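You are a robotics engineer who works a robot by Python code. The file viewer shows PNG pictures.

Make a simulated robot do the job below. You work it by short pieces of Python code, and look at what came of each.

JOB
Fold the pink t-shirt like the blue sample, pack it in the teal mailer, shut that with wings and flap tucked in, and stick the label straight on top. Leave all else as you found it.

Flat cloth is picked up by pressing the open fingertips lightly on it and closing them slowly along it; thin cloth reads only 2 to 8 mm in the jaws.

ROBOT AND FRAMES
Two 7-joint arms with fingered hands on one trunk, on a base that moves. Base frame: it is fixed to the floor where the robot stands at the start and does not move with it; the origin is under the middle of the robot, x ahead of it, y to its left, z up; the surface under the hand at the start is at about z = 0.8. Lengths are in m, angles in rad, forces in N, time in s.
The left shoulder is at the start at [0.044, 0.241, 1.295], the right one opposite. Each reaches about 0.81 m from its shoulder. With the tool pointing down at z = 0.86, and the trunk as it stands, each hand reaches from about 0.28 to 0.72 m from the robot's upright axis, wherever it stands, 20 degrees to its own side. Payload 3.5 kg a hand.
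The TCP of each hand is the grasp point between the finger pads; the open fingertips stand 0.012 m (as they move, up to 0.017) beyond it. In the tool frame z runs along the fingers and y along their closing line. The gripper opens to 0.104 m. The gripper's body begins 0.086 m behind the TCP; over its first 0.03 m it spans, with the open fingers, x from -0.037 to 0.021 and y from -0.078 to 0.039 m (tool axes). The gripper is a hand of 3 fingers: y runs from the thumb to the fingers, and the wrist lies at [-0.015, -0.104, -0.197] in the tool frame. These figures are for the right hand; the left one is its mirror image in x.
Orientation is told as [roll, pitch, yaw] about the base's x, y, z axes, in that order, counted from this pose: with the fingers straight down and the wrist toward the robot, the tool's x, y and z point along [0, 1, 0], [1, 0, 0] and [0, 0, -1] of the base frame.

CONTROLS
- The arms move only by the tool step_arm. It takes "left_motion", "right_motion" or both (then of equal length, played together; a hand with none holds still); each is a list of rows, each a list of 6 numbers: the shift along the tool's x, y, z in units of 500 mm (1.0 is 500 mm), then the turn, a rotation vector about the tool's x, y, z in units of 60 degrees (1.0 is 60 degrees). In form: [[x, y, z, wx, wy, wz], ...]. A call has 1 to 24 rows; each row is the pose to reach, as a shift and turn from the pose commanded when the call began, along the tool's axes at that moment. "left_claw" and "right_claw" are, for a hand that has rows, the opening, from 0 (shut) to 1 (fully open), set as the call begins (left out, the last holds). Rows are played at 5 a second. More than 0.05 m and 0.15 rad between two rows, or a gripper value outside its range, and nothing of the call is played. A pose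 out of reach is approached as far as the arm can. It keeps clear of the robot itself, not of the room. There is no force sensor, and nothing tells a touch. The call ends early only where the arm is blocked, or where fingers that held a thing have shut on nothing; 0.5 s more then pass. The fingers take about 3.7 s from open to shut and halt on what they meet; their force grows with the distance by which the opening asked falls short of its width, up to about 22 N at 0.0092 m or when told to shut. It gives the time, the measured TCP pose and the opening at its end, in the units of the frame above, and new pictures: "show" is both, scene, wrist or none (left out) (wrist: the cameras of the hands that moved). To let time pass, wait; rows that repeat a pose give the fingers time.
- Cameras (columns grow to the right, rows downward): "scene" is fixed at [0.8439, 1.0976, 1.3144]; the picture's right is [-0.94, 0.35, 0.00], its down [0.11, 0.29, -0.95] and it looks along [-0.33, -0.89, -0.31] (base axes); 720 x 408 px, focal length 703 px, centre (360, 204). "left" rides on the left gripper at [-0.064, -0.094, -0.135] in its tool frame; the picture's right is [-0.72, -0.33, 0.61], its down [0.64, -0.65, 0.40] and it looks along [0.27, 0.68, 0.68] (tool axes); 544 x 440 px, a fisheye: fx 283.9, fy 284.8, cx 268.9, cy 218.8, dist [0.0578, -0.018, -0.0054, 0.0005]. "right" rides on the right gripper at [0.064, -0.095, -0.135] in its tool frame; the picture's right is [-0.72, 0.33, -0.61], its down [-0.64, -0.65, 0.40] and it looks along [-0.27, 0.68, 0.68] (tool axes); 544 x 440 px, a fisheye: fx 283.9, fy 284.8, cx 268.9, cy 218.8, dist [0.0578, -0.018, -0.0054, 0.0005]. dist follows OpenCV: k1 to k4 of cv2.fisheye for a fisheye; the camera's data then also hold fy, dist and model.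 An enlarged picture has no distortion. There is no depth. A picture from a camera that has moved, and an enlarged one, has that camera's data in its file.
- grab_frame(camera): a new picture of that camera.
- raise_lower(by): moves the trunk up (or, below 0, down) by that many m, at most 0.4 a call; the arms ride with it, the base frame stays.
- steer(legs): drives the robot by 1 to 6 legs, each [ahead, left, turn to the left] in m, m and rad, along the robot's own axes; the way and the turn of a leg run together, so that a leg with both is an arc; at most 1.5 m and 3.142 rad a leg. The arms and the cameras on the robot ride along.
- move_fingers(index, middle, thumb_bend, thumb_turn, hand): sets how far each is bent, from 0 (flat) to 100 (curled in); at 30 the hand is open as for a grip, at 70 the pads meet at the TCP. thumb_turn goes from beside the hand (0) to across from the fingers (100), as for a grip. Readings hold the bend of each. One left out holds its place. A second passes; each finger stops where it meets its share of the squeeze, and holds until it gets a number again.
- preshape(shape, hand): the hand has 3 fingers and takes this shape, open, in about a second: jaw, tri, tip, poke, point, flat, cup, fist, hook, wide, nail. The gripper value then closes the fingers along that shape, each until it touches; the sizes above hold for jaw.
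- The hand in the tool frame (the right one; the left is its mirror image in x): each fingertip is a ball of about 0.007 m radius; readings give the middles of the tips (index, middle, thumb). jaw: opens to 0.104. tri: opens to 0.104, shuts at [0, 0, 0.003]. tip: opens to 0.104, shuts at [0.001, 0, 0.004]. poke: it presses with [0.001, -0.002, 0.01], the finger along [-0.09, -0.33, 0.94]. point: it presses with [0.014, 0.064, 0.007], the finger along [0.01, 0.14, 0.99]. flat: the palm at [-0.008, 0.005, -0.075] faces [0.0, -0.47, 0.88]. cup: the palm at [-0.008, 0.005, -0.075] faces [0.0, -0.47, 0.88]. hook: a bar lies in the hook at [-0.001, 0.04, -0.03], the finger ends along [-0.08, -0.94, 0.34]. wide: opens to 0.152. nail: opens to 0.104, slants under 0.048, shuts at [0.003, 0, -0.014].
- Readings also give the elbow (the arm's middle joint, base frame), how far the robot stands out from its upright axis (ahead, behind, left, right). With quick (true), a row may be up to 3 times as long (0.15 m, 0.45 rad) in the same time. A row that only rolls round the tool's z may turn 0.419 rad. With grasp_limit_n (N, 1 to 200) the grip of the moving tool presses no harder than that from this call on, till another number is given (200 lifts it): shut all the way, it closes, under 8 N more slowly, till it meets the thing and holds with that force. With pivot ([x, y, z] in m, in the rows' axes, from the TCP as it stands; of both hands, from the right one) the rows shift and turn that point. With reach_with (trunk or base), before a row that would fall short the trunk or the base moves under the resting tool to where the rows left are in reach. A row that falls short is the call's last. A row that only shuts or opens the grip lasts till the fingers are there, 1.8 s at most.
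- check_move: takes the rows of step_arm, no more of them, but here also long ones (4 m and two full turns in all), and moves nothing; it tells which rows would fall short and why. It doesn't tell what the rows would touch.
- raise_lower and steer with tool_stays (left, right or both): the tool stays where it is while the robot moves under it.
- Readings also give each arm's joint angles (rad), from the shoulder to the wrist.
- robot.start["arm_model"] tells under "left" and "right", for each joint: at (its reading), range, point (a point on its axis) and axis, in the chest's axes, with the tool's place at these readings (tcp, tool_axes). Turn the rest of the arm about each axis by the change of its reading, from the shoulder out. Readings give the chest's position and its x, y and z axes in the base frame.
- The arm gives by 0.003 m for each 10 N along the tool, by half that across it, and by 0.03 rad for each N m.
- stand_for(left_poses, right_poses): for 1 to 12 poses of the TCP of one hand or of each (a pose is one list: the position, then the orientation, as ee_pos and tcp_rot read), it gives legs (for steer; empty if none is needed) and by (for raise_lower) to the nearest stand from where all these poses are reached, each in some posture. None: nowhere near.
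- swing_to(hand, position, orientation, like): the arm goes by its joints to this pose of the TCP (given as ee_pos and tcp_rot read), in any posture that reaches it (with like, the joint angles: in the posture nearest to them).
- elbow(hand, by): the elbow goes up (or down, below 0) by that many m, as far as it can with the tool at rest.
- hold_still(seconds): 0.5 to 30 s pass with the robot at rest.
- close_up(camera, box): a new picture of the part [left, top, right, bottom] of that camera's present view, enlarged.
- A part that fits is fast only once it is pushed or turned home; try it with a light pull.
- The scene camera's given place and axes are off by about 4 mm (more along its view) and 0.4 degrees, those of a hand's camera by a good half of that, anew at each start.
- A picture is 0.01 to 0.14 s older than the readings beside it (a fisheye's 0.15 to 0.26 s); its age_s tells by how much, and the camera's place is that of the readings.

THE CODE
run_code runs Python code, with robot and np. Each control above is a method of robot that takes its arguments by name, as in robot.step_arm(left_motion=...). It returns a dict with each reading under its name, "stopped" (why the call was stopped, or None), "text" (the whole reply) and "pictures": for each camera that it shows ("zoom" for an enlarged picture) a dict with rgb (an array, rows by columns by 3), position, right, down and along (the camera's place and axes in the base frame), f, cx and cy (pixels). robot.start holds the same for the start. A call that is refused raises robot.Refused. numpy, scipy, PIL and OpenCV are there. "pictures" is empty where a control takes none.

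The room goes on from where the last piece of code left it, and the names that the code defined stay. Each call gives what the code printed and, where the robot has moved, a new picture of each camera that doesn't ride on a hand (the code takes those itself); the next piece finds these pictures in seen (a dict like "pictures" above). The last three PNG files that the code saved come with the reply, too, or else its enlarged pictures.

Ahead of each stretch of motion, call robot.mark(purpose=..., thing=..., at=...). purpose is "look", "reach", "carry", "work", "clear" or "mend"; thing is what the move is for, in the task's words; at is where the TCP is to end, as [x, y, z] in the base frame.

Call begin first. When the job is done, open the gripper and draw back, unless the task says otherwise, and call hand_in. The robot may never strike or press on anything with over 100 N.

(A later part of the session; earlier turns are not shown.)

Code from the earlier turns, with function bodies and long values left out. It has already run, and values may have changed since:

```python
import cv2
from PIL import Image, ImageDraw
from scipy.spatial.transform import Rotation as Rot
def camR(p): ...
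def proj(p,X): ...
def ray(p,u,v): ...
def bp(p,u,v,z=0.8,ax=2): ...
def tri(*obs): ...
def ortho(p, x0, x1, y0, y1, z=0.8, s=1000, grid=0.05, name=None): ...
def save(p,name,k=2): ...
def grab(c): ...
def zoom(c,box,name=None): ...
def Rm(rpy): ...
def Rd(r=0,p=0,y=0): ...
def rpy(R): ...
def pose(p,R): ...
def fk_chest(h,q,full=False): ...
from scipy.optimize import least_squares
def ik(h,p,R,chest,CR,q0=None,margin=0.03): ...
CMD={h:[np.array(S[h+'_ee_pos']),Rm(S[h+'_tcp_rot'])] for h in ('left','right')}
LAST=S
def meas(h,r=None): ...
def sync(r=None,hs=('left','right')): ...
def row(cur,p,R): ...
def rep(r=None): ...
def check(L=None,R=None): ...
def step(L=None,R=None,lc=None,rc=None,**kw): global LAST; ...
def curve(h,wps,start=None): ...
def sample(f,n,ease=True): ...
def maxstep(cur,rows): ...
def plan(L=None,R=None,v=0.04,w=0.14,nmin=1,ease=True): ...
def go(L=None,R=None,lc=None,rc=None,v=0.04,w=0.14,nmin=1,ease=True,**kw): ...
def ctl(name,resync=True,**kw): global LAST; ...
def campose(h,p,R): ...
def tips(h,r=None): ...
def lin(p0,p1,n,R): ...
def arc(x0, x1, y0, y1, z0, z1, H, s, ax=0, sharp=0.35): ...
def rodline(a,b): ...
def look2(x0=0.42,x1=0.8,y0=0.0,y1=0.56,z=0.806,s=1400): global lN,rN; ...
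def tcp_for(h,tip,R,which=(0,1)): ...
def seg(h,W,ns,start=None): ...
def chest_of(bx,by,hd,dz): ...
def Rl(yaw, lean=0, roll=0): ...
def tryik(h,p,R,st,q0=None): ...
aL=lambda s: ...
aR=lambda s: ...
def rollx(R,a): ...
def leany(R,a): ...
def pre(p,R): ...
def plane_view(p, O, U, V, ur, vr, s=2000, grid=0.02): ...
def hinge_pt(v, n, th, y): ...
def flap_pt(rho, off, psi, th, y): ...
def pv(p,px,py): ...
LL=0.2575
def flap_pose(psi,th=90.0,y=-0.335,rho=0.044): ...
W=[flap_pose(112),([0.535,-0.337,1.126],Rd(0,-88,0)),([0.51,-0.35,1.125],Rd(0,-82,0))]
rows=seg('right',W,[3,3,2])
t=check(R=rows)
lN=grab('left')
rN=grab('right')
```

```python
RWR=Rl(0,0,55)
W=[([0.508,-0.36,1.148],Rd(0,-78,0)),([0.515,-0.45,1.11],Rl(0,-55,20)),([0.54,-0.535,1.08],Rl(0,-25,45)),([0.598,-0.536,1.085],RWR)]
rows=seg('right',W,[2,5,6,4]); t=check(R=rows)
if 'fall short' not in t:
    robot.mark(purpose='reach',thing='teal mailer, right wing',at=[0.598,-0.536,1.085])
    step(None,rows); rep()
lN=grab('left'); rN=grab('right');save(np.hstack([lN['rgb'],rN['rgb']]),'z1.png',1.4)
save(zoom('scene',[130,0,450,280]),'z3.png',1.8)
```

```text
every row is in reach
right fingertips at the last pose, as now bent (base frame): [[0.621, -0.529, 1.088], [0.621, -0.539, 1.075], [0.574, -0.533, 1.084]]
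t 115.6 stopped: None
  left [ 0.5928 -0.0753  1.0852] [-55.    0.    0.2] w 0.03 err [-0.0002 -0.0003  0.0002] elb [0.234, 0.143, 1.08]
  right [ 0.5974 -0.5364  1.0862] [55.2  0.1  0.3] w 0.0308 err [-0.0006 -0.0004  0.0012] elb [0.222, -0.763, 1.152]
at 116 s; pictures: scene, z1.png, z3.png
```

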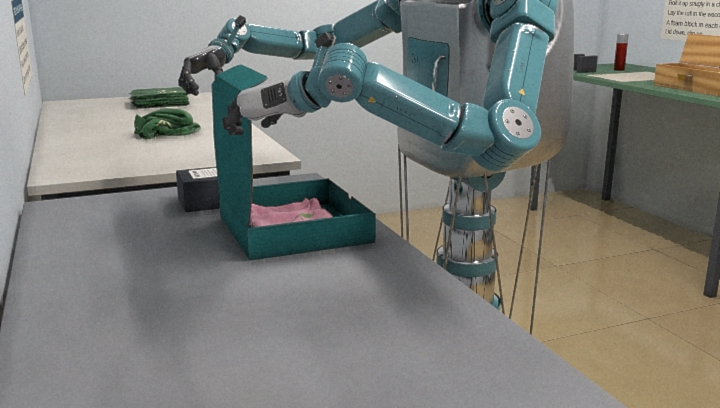

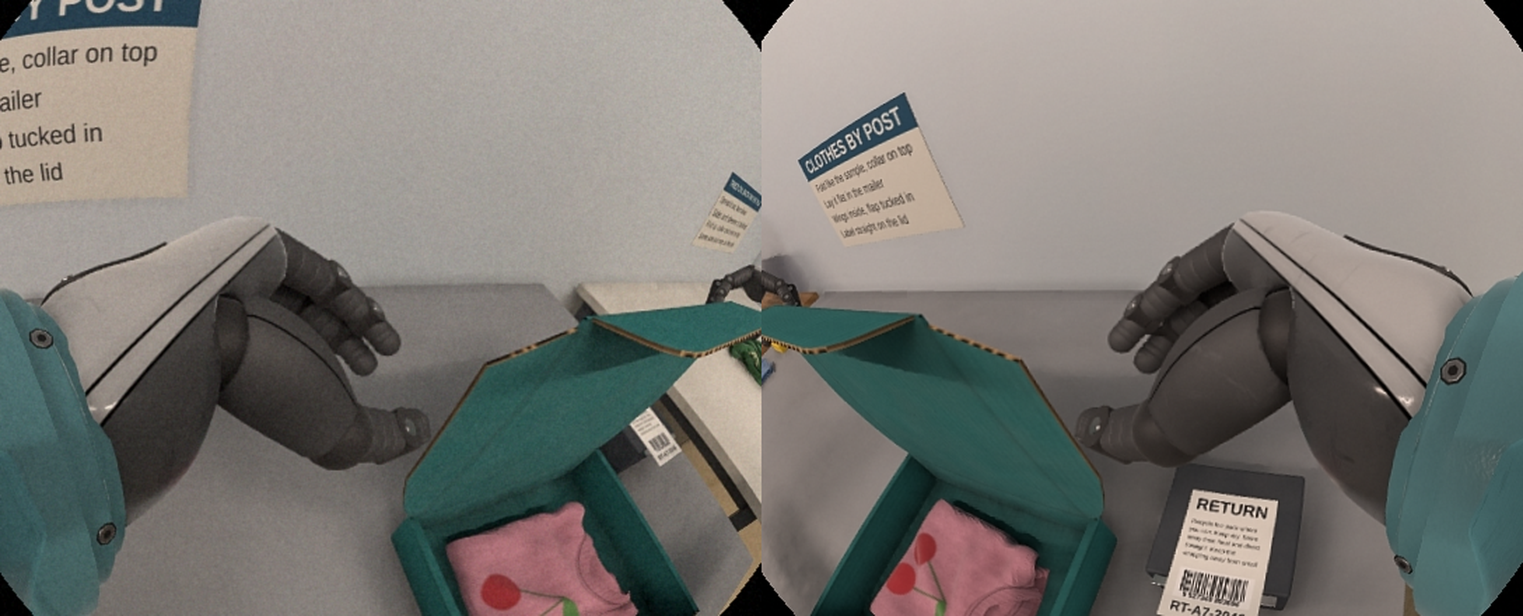

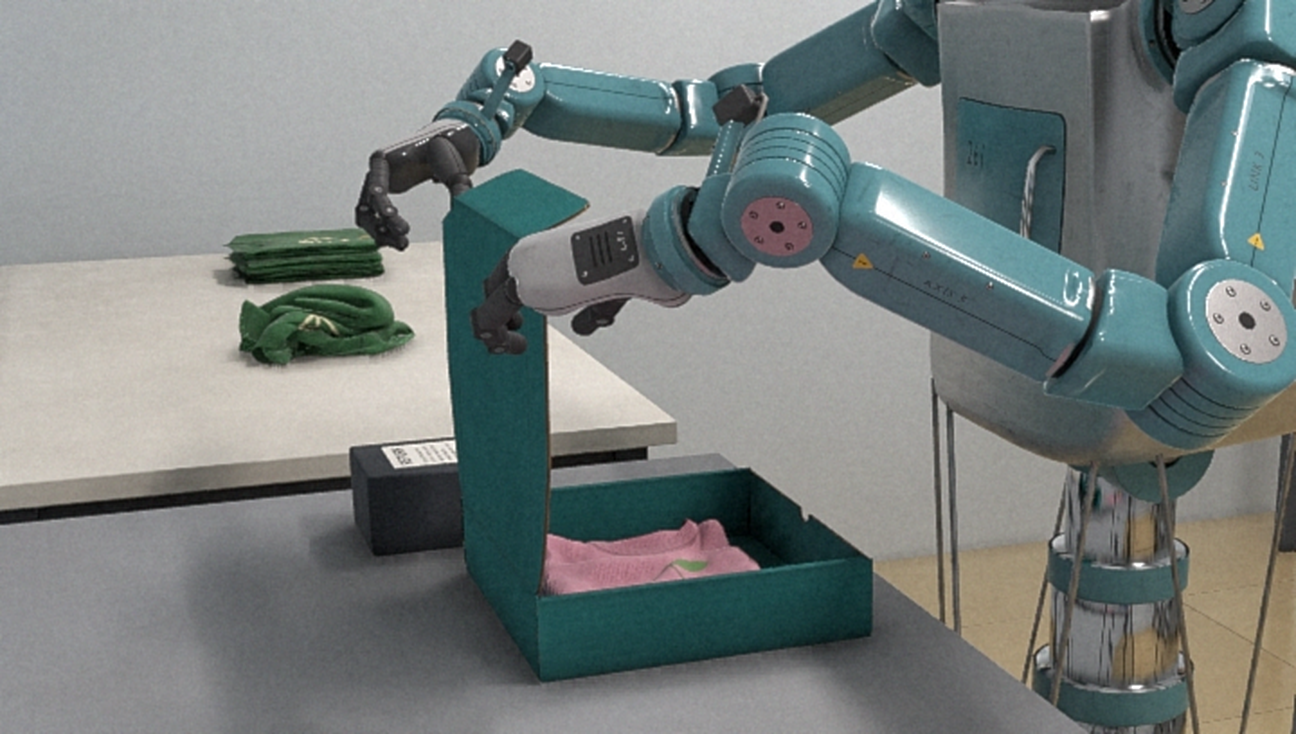

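```python
BOX=dict(c=np.array([0.596,-0.304,0.866]),yaw=np.radians(0.7)); HW=0.132
def bw(p): return BOX['c']+Rot.from_euler('z',BOX['yaw']).apply(np.array(p,float))
def bR(): return Rot.from_euler('z',BOX['yaw']).as_matrix()
def lidp(v,n,a,th):
    t=np.radians(th); return bw([-v*np.cos(t)-n*np.sin(t),a,v*np.sin(t)-n*np.cos(t)])
def wingp(sg,v,w,phi,th,off=0):
    f=np.radians(phi); return lidp(v,w*np.sin(f)-off*np.cos(f),sg*(HW+w*np.cos(f)+off*np.sin(f)),th)
def flapp(a,rho,psi,th,off=0):
    f=np.radians(psi); return lidp(LL+rho*np.cos(f)+off*np.sin(f),rho*np.sin(f)-off*np.cos(f),a,th)
WPROF=[(0.004,0.0),(0.008,0.012),(0.03,0.028),(0.07,0.044),(0.112,0.0545),(0.231,0.0545),(0.25,0.002)]
def model(th,pl,pr,psi):
    E=[]
    E.append([lidp(0,0,HW,th),lidp(LL,0,HW,th),lidp(LL,0,-HW,th),lidp(0,0,-HW,th),lidp(0,0,HW,th)])
    for sg,ph in ((1,pl),(-1,pr)): E.append([wingp(sg,v,w,ph,th) for v,w in WPROF])
    E.append([flapp(a,r,psi,th) for a,r in ((0.128,0),(0.128,0.04),(0.122,0.052),(0.11,0.056),(-0.11,0.056),(-0.122,0.052),(-0.128,0.04),(-0.128,0))])
    E.append([bw([0,0.143,0]),bw([-0.266,0.143,0]),bw([-0.266,-0.143,0]),bw([0,-0.143,0])])
    E.append([bw([0,0.143,-0.066]),bw([-0.266,0.143,-0.066]),bw([-0.266,-0.143,-0.066])])
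    return E
def overlay(p,E,k=1.6,gamma=0.7):
    im=cv2.resize(np.clip(255*(p['rgb']/255.)**gamma,0,255).astype(np.uint8),None,fx=k,fy=k,interpolation=cv2.INTER_CUBIC)
    for e in E:
        e=np.array(e); pts=np.vstack([np.linspace(a,b,12) for a,b in zip(e[:-1],e[1:])]); uv=proj(p,pts)*k-0.5
        for a,b in zip(uv[:-1],uv[1:]):
            if min(a[0],b[0])>-3000 and max(abs(a).max(),abs(b).max())<5000: cv2.line(im,tuple((a*16).astype(int)),tuple((b*16).astype(int)),(255,40,40),1,cv2.LINE_AA,4)
    return im
zL=zoom('left',[270,170,544,440]); zR=zoom('right',[0,170,274,440])
E=model(88,0,0,60)
Image.fromarray(np.hstack([overlay(zL,E,1.4),overlay(zR,E,1.4)])).save('o1.png')
labR=zoom('right',[265,320,400,440]); labL=zoom('left',[425,275,505,350])
save(np.hstack([labL['rgb'],labR['rgb']]),'z1.png',1.4)
```

```text
at 116 s; pictures: o1.png, z1.png
```

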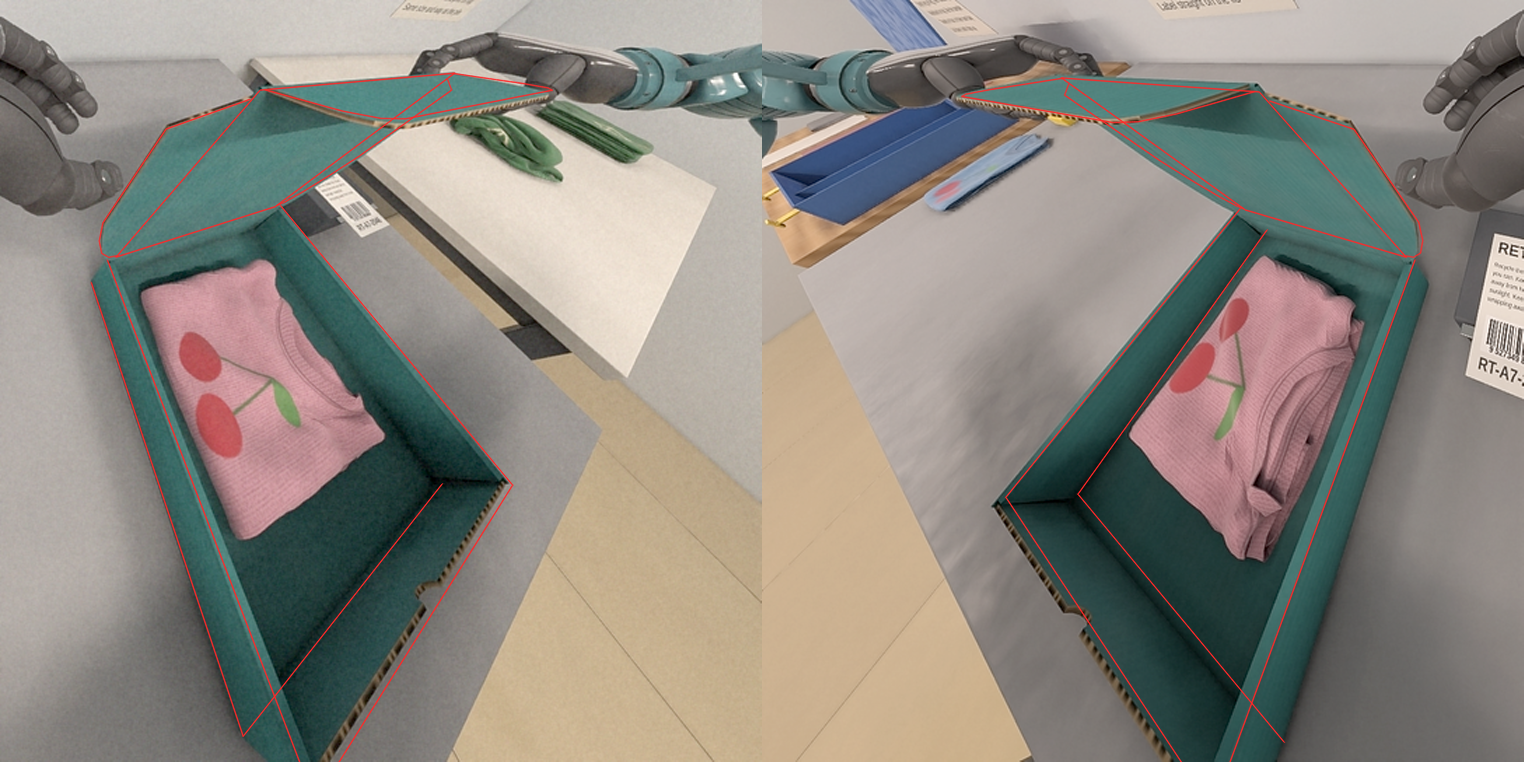

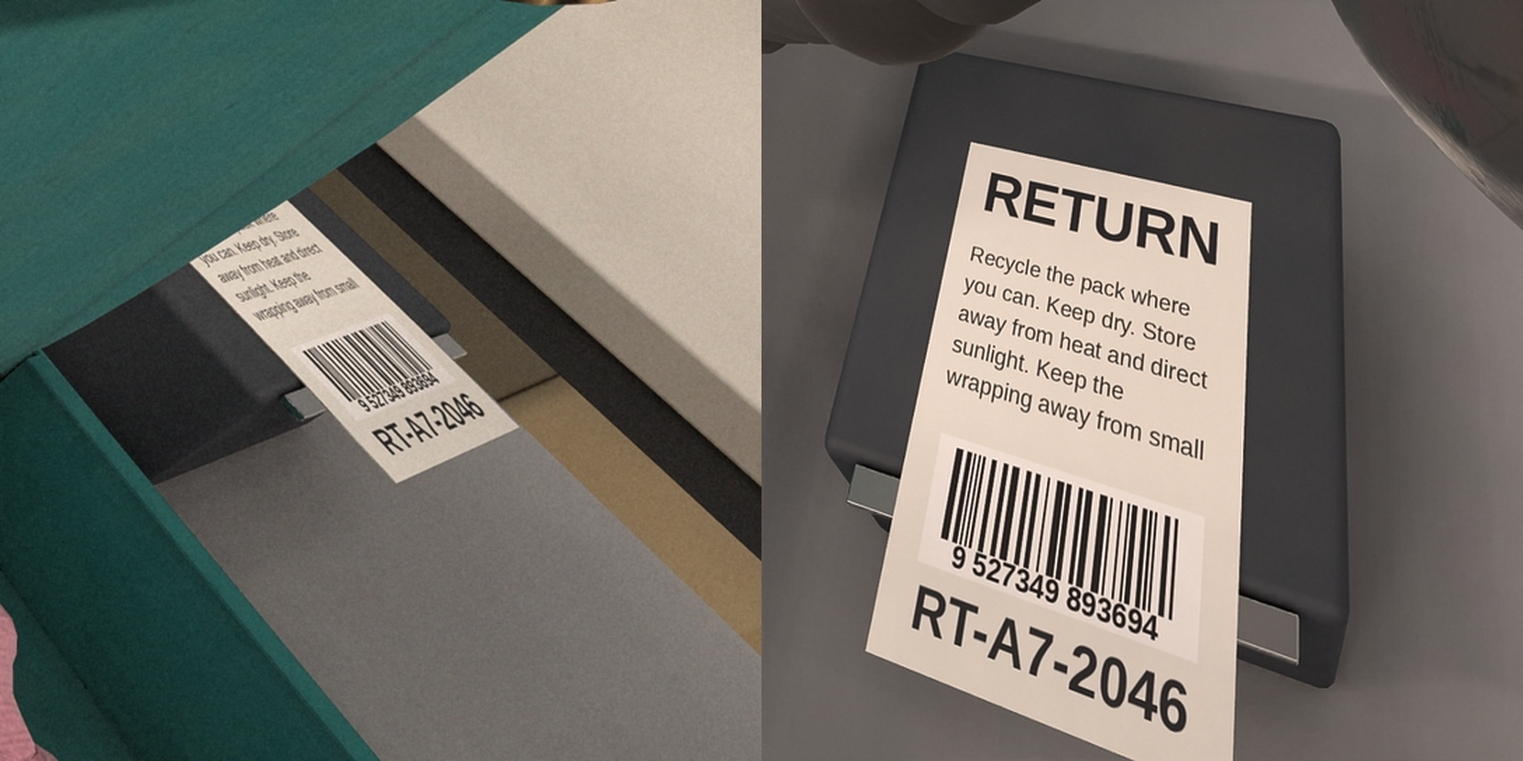

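```python
def wing_pose(sg,phi,th=88.0,v=0.195,w=0.044,dz=0.0):
    yaw=np.interp(phi,[0,12,45,100],[0,20,48,76])
    R=bR()@Rot.from_euler('z',np.radians(sg*yaw)).as_matrix()@Rl(0,0,-sg*55)
    return wingp(sg,v,w,phi,th)-R@np.array([0,-0.001,0.003])+np.array([0,0,dz]),R
phis=[8,16,24,32,41,50,60,70,80,90,100]
t=check([wing_pose(1,a) for a in [0]+phis],[wing_pose(-1,a) for a in [0]+phis])
print(wing_pose(1,0)[0],wing_pose(-1,0)[0])
if 'fall short' not in t:
    robot.mark(purpose='reach',thing='teal mailer, both wings',at=[float(v) for v in wing_pose(1,0)[0]])
    step(seg('left',[wing_pose(1,0)],[4]),seg('right',[wing_pose(-1,0)],[4]))
    step([wing_pose(1,0)],[wing_pose(-1,0)],0,0,grasp_limit_n=200); rep(); print(tips('left').tolist(),tips('right').tolist())
def boxlook(th,pl,pr,psi,ov=True):
    global lN,rN,sN
    lN=grab('left'); rN=grab('right'); E=model(th,pl,pr,psi) if ov else []
    Image.fromarray(np.hstack([overlay(lN,E,1.4),overlay(rN,E,1.4)])).save('z1.png')
    sN=zoom('scene',[150,40,450,275]); save(sN,'z3.png',1.8)
boxlook(88,0,0,60)
```

```text
every row is in reach
left fingertips at the last pose, as now bent (base frame): [[0.554, -0.159, 1.064], [0.545, -0.155, 1.05], [0.539, -0.201, 1.059]]
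right fingertips at the last pose, as now bent (base frame): [[0.558, -0.451, 1.064], [0.548, -0.453, 1.05], [0.542, -0.406, 1.06]]
[ 0.58801482 -0.12562679  1.06260194] [ 0.59237525 -0.48251506  1.06260194]
t 118.9 stopped: None
  left [ 0.5881 -0.1255  1.0623] [-54.9   0.1   0.7] w 0.0 err [ 0.0001  0.0001 -0.0003] elb [0.233, 0.122, 1.062]
  right [ 0.5923 -0.4826  1.0634] [55.1  0.1  0.6] w 0.0 err [-0.0001 -0.0001  0.0008] elb [0.229, -0.753, 1.141]
[[0.5907, -0.1343, 1.0699], [0.5916, -0.1222, 1.0509], [0.5791, -0.1284, 1.0612]] [[0.5966, -0.4749, 1.0669], [0.5981, -0.486, 1.0529], [0.5847, -0.4798, 1.0616]]
at 119 s; pictures: scene, z1.png, z3.png
```

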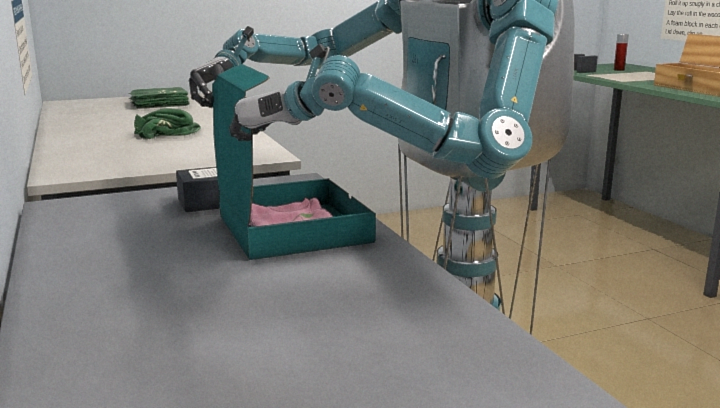

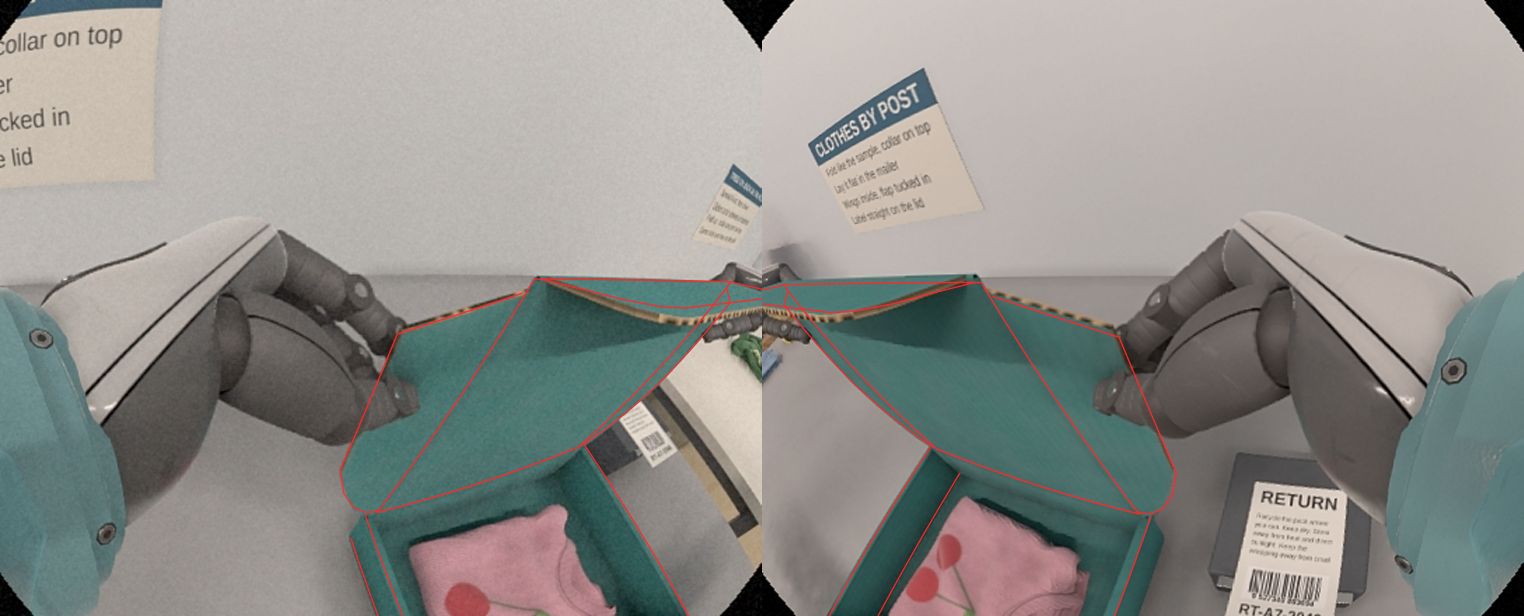

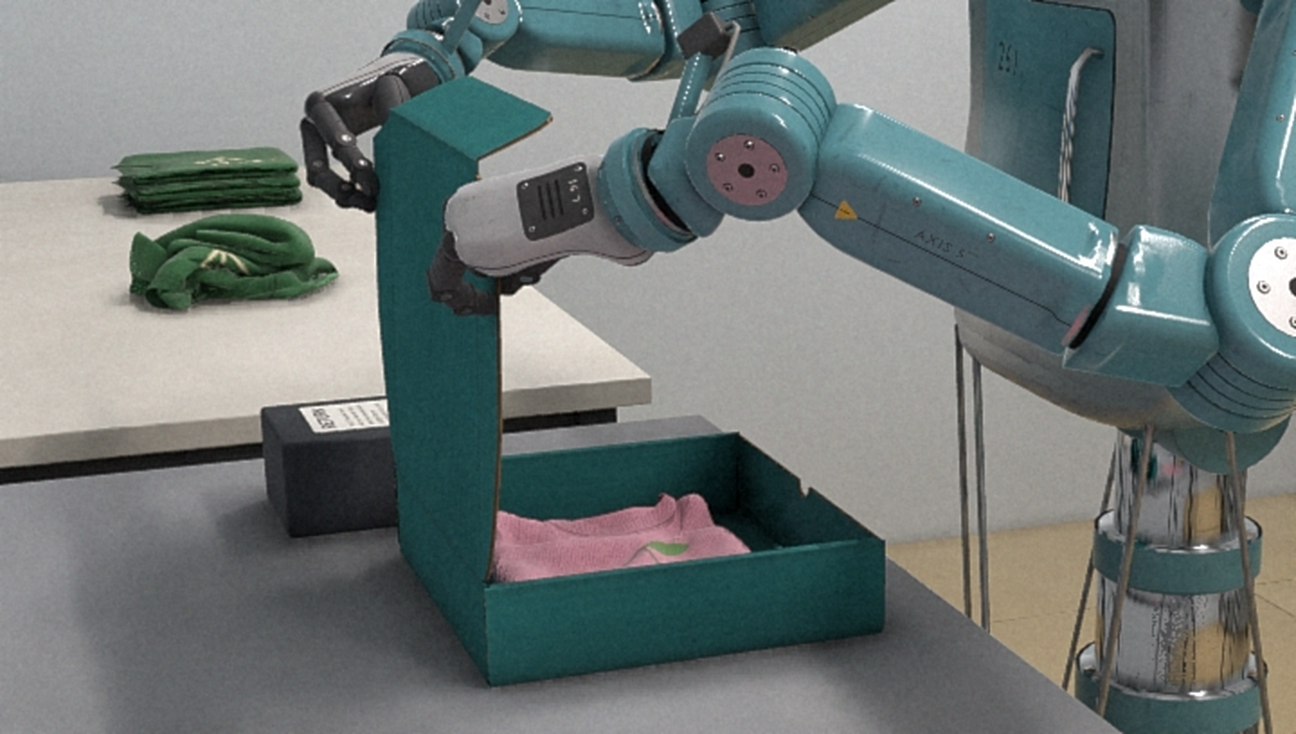

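```python
robot.mark(purpose='work',thing='teal mailer, bend the wings in',at=[float(v) for v in wing_pose(1,100)[0]])
ph=[3,8,15,23,32,41,50]
step([wing_pose(1,a,dz=-0.0025) for a in ph],[wing_pose(-1,a,dz=-0.0025) for a in ph]); rep(); print(tips('left').tolist(),tips('right').tolist())
boxlook(88,48,48,62)
```

```text
Traceback (most recent call last):
  File "code64", line 3, in <module>
    step([wing_pose(1,a,dz=-0.0025) for a in ph],[wing_pose(-1,a,dz=-0.0025) for a in ph]); rep(); print(tips('left').tolist(),tips('right').tolist())
    ~~~~^^^^^^^^^^^^^^^^^^^^^^^^^^^^^^^^^^^^^^^^^^^^^^^^^^^^^^^^^^^^^^^^^^^^^^^^^^^^^^^^^^
  File "code8", line 17, in step
    r=robot.step_arm(**a); LAST=r
Refused: row 3 steps farther than a row can; nothing moved
at 119 s; pictures: scene
```

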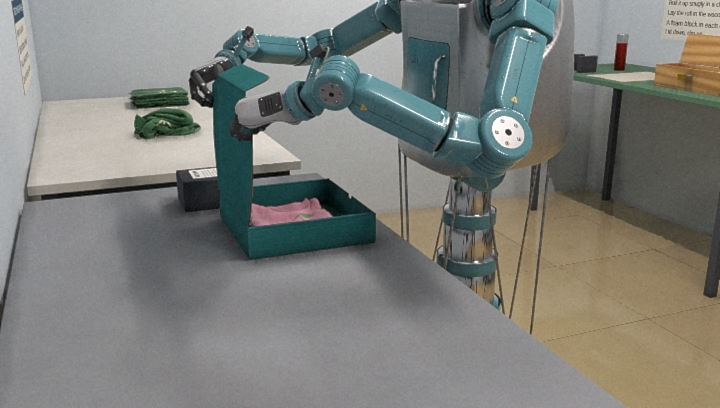

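```python
ph=[3,7.5,12,19,26,34,42,50]
step([wing_pose(1,a,dz=-0.0025) for a in ph],[wing_pose(-1,a,dz=-0.0025) for a in ph]); rep(); print(tips('left').tolist(),tips('right').tolist())
boxlook(88,48,48,62)
```

```text
t 120.9 stopped: None
  left [ 0.5524 -0.1379  1.0609] [-55.   -0.4  51.5] w 0.0006 err [0.0001 0.004  0.002 ] elb [0.173, 0.013, 0.989]
  right [ 0.5566 -0.4718  1.0611] [ 55.1  -0.5 -50.2] w 0.0 err [ 0.0004 -0.0047  0.0022] elb [0.192, -0.698, 1.0529]
[[0.5593, -0.1391, 1.0645], [0.5555, -0.1314, 1.0484], [0.5491, -0.1431, 1.0585]] [[0.5663, -0.4704, 1.064], [0.5609, -0.4791, 1.0519], [0.5547, -0.4661, 1.06]]
at 121 s; pictures: scene, z1.png, z3.png
```

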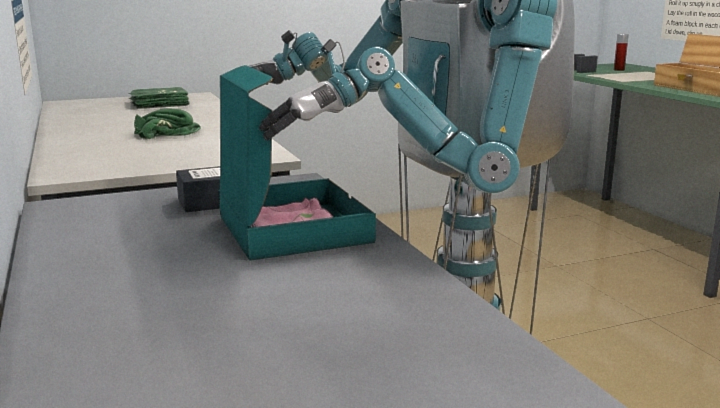

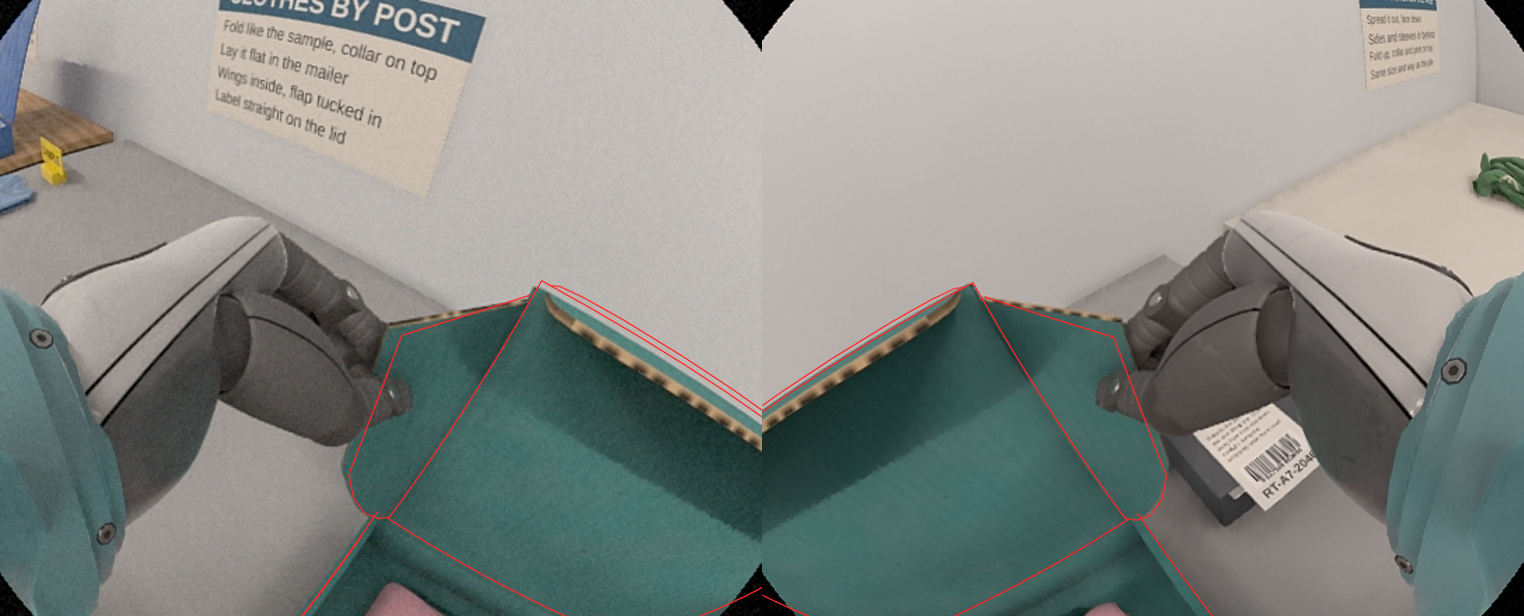

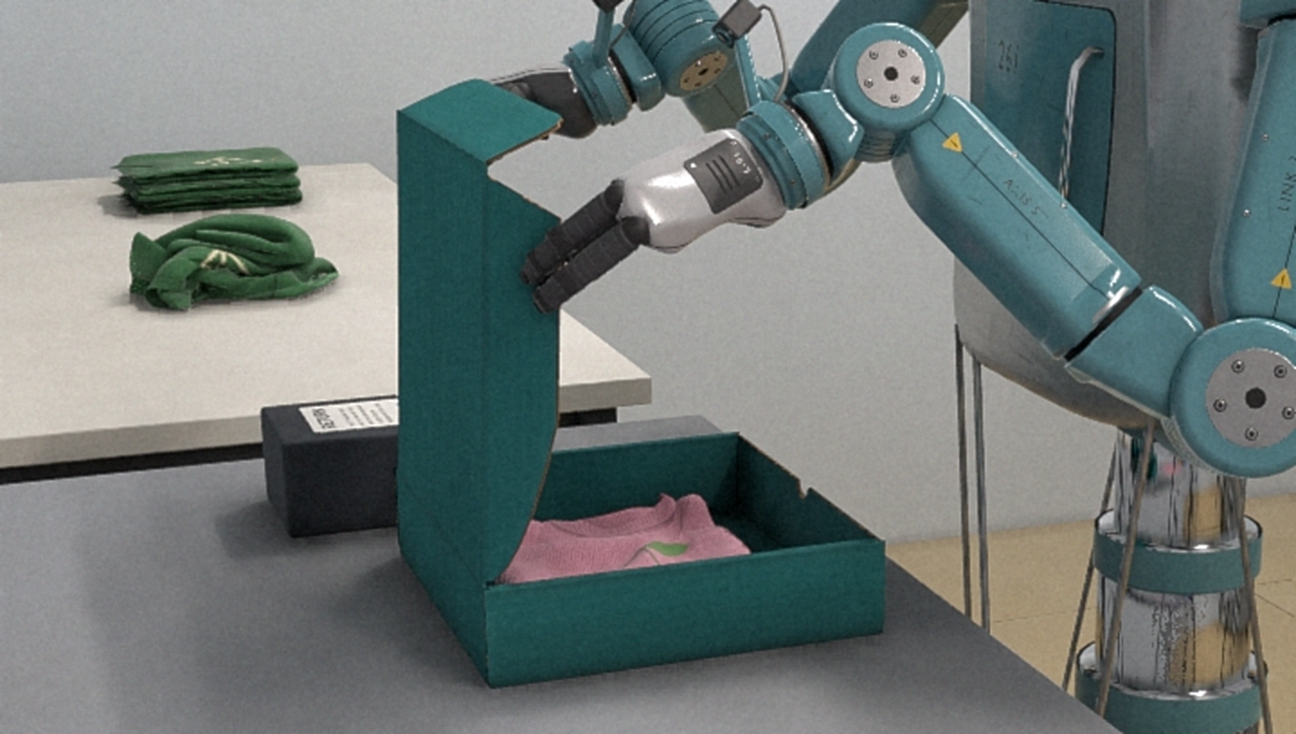

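```python
def wing_pose(sg,phi,th=88.0,v=0.195,w=0.044,dz=0.0):
    yaw=np.interp(phi,[0,12,45,50,112],[0,20,48,50.5,78])
    R=bR()@Rot.from_euler('z',np.radians(sg*yaw)).as_matrix()@Rl(0,0,-sg*55)
    return wingp(sg,v,w,phi,th)-R@np.array([0,-0.001,0.003])+np.array([0,0,dz]),R
ph=[58,68,78,88,98,106,112]
L=[wing_pose(1,a,dz=-0.0025) for a in ph]; Rr=[wing_pose(-1,a,dz=-0.0025) for a in ph]
t=check(L,Rr)
if 'fall short' not in t:
    step(L,Rr); rep(); print(tips('left').tolist(),tips('right').tolist())
boxlook(88,105,105,65)
```

```text
every row is in reach
left fingertips at the last pose, as now bent (base frame): [[0.552, -0.185, 1.062], [0.544, -0.18, 1.047], [0.545, -0.193, 1.057]]
right fingertips at the last pose, as now bent (base frame): [[0.557, -0.424, 1.062], [0.548, -0.43, 1.05], [0.548, -0.415, 1.058]]
t 122.9 stopped: None
  left [ 0.5443 -0.1824  1.0604] [-55.1  -0.4  79.8] w 0.0007 err [-0.0005  0.0052  0.0017] elb [0.224, -0.064, 1.005]
  right [ 0.5476 -0.4275  1.0617] [ 55.5  -0.4 -78.5] w 0.0 err [-0.0001 -0.0059  0.003 ] elb [0.23, -0.556, 1.01]
[[0.5521, -0.177, 1.0642], [0.5433, -0.1783, 1.0503], [0.5461, -0.1906, 1.0621]] [[0.5565, -0.4331, 1.0637], [0.544, -0.4331, 1.0517], [0.5502, -0.4192, 1.0619]]
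at 123 s; pictures: scene, z1.png, z3.png
```

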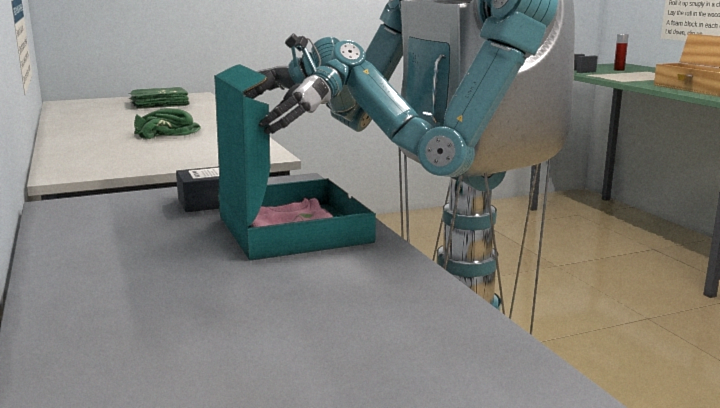

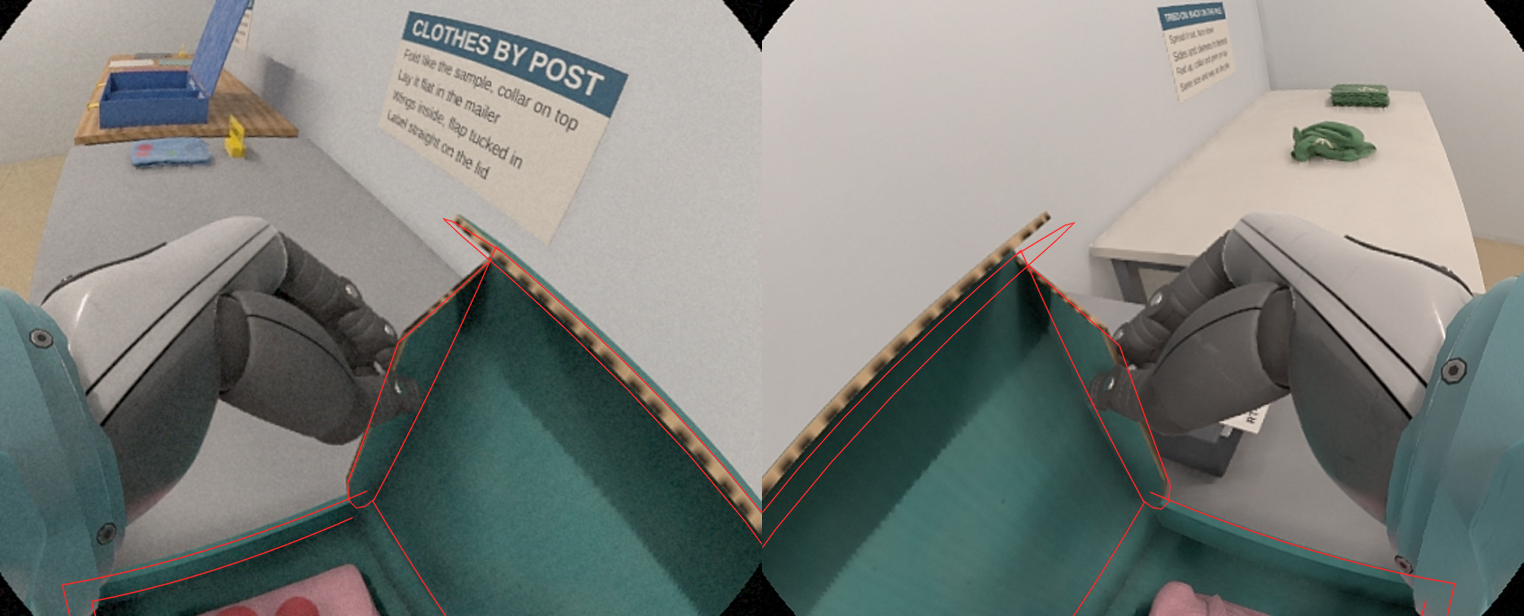

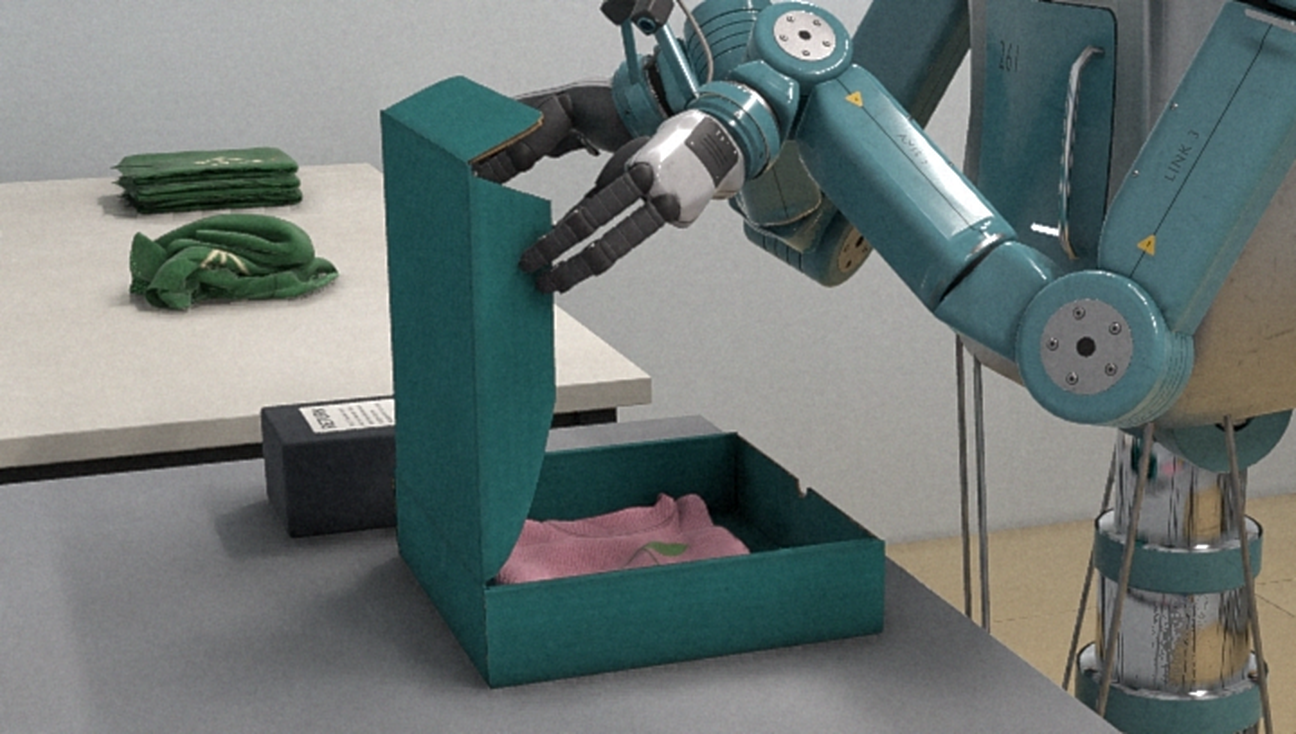

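```python
def push_R(sg,yaw,roll): return bR()@Rot.from_euler('z',np.radians(sg*yaw)).as_matrix()@Rl(0,0,-sg*roll)
def itip(sg,w): return np.array([-sg*0.006,0.0055+w/2+min(w,0.006)/4,0.004])
def push_pose(sg,B,yaw,roll,w=0.037):
    R=push_R(sg,yaw,roll); return np.array(B)-R@itip(sg,w),R
Bs={}
rowsT={}
for h,sg in (('left',1),('right',-1)):
    B0=CMD[h][0]+CMD[h][1]@itip(sg,0); b0=bR().T@(B0-BOX['c']); print(h,b0)
    rows=[]
    yaws=[77,74,70,64,57,50,42,34,26,18,10,2,-5,-11,-15]
    for i,yw in enumerate(yaws):
        w=min(0.037,0.028*(0.2*(i+1)+0.14)); f=min(1,(i+1)/6)
        b=b0.copy(); b[1]=b0[1]*(1-f)+sg*0.128*f
        rows.append(push_pose(sg,bw(b),yw,np.interp(yw,[-15,50],[63,55]),w))
    rowsT[h]=rows; Bs[h]=b
    print(maxstep(CMD[h],rows),[round((p+R@np.array([sg*0.015,-0.104,-0.197]))[1],3) for p,R in rows[:6]])
t=check(rowsT['left'],rowsT['right'])
if 'fall short' not in t:
    robot.mark(purpose='work',thing='teal mailer, hold the wings in',at=[float(v) for v in rowsT['left'][-1][0]])
    step(rowsT['left'],rowsT['right'],0.36,0.36); rep(); print(tips('left').tolist(),tips('right').tolist(),LAST['left_fingertips'],LAST['right_fingertips'])
boxlook(86,92,92,62)
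```

```text
left [-0.04205771  0.12098944  0.19529878]
(np.float64(0.005018030364839747), 0.14067818453372594) [np.float64(-0.258), np.float64(-0.249), np.float64(-0.236), np.float64(-0.216), np.float64(-0.191), np.float64(-0.165)]
right [-0.04205771 -0.12098944  0.19529878]
(np.float64(0.005018030364839784), 0.140678184533726) [np.float64(-0.356), np.float64(-0.365), np.float64(-0.378), np.float64(-0.399), np.float64(-0.424), np.float64(-0.45)]
every row is in reach
left fingertips at the last pose, as now bent (base frame): [[0.534, -0.171, 1.063], [0.533, -0.164, 1.047], [0.521, -0.165, 1.06]]
right fingertips at the last pose, as now bent (base frame): [[0.538, -0.436, 1.062], [0.537, -0.447, 1.048], [0.525, -0.443, 1.06]]
t 126.6 stopped: None
  left [ 0.5306 -0.1629  1.0579] [-62.9   0.1 -14.2] w 0.0394 err [0.0014 0.0012 0.0001] elb [0.233, 0.182, 1.125]
  right [ 0.5338 -0.447   1.0586] [63.1 -0.2 15.7] w 0.0383 err [ 0.0011 -0.0015  0.0008] elb [0.222, -0.754, 1.136]
[[0.5546, -0.1752, 1.0611], [0.5562, -0.1682, 1.0464], [0.5041, -0.1585, 1.0568]] [[0.5573, -0.4333, 1.0625], [0.5591, -0.4412, 1.0465], [0.5069, -0.4522, 1.0568]] [[-0.0056, 0.0263, 0.0039], [0.0107, 0.0261, 0.0042], [0.0, -0.0268, 0.0025]] [[0.0065, 0.0264, 0.0044], [-0.0114, 0.0259, 0.0044], [-0.0005, -0.0273, 0.0028]]
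at 127 s; pictures: scene, z1.png, z3.png
```

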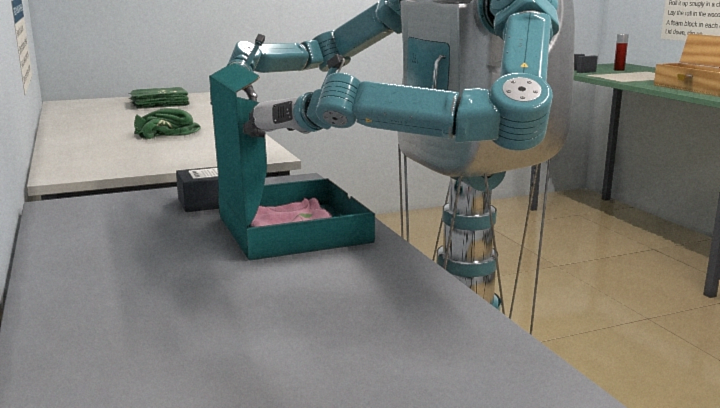

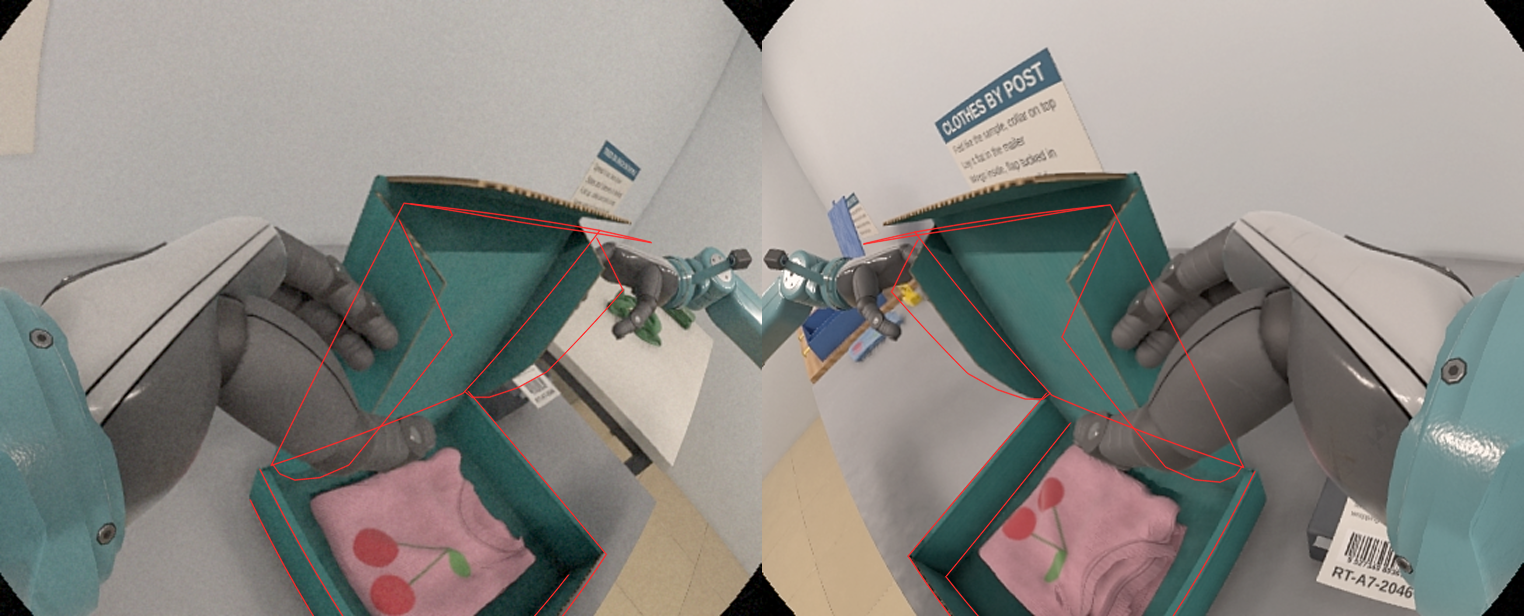

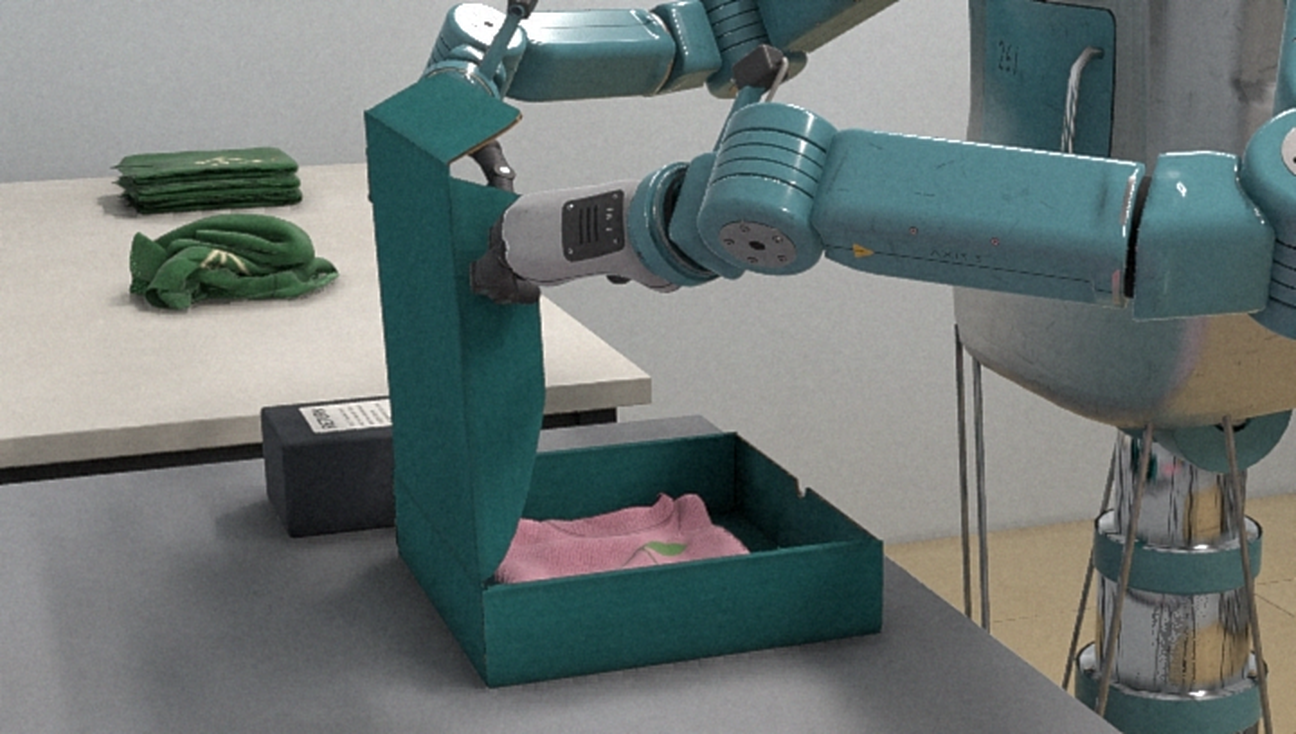

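```python
def fitbox(obs,x0):
    # obs: (picture,u,v,fn(x)->point)
    f=lambda x:np.concatenate([proj(p,fn(x))-[u,v] for p,u,v,fn in obs])
    s=least_squares(f,x0); return s.x.round(1),f(s.x).round(1)
obs=[(lN,443/1.4,283/1.4,lambda x:wingp(1,0.231,0.0545,x[1],x[0])),(rN,(1070-762)/1.4,283/1.4,lambda x:wingp(-1,0.231,0.0545,x[2],x[0])),
     (lN,380/1.4,178/1.4,lambda x:lidp(LL,0,HW,x[0])),(rN,(1133-762)/1.4,175/1.4,lambda x:lidp(LL,0,-HW,x[0])),
     (lN,602/1.4,272/1.4,lambda x:wingp(-1,0.231,0.0545,x[2],x[0])),(rN,(912-762)/1.4,274/1.4,lambda x:wingp(1,0.231,0.0545,x[1],x[0]))]
x,res=fitbox(obs,[90,100,100]); print(x,res)
def to_lid(p,th):
    b=bR().T@(np.array(p)-BOX['c']); t=np.radians(th); return np.array([-b[0]*np.cos(t)+b[2]*np.sin(t),-b[0]*np.sin(t)-b[2]*np.cos(t),b[1]])
for h in ('left','right'): print(h,[to_lid(p,x[0]).round(4) for p in tips(h)])
boxlook(x[0],x[1],x[2],62)
```

```text
[ 91.3 107.3 109.5] [ 1.   2.  -1.4  2.4 -3.5 -0.4  4.6  3.   0.1 -1.6 -0.3 -1.6]
left [array([0.1941, 0.0442, 0.1293]), array([0.1795, 0.0422, 0.1363]), array([0.1887, 0.0944, 0.1466])]
right [array([ 0.1955,  0.0447, -0.1288]), array([ 0.1796,  0.0427, -0.1367]), array([ 0.1887,  0.0952, -0.1471])]
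at 127 s; pictures: z1.png, z3.png
```

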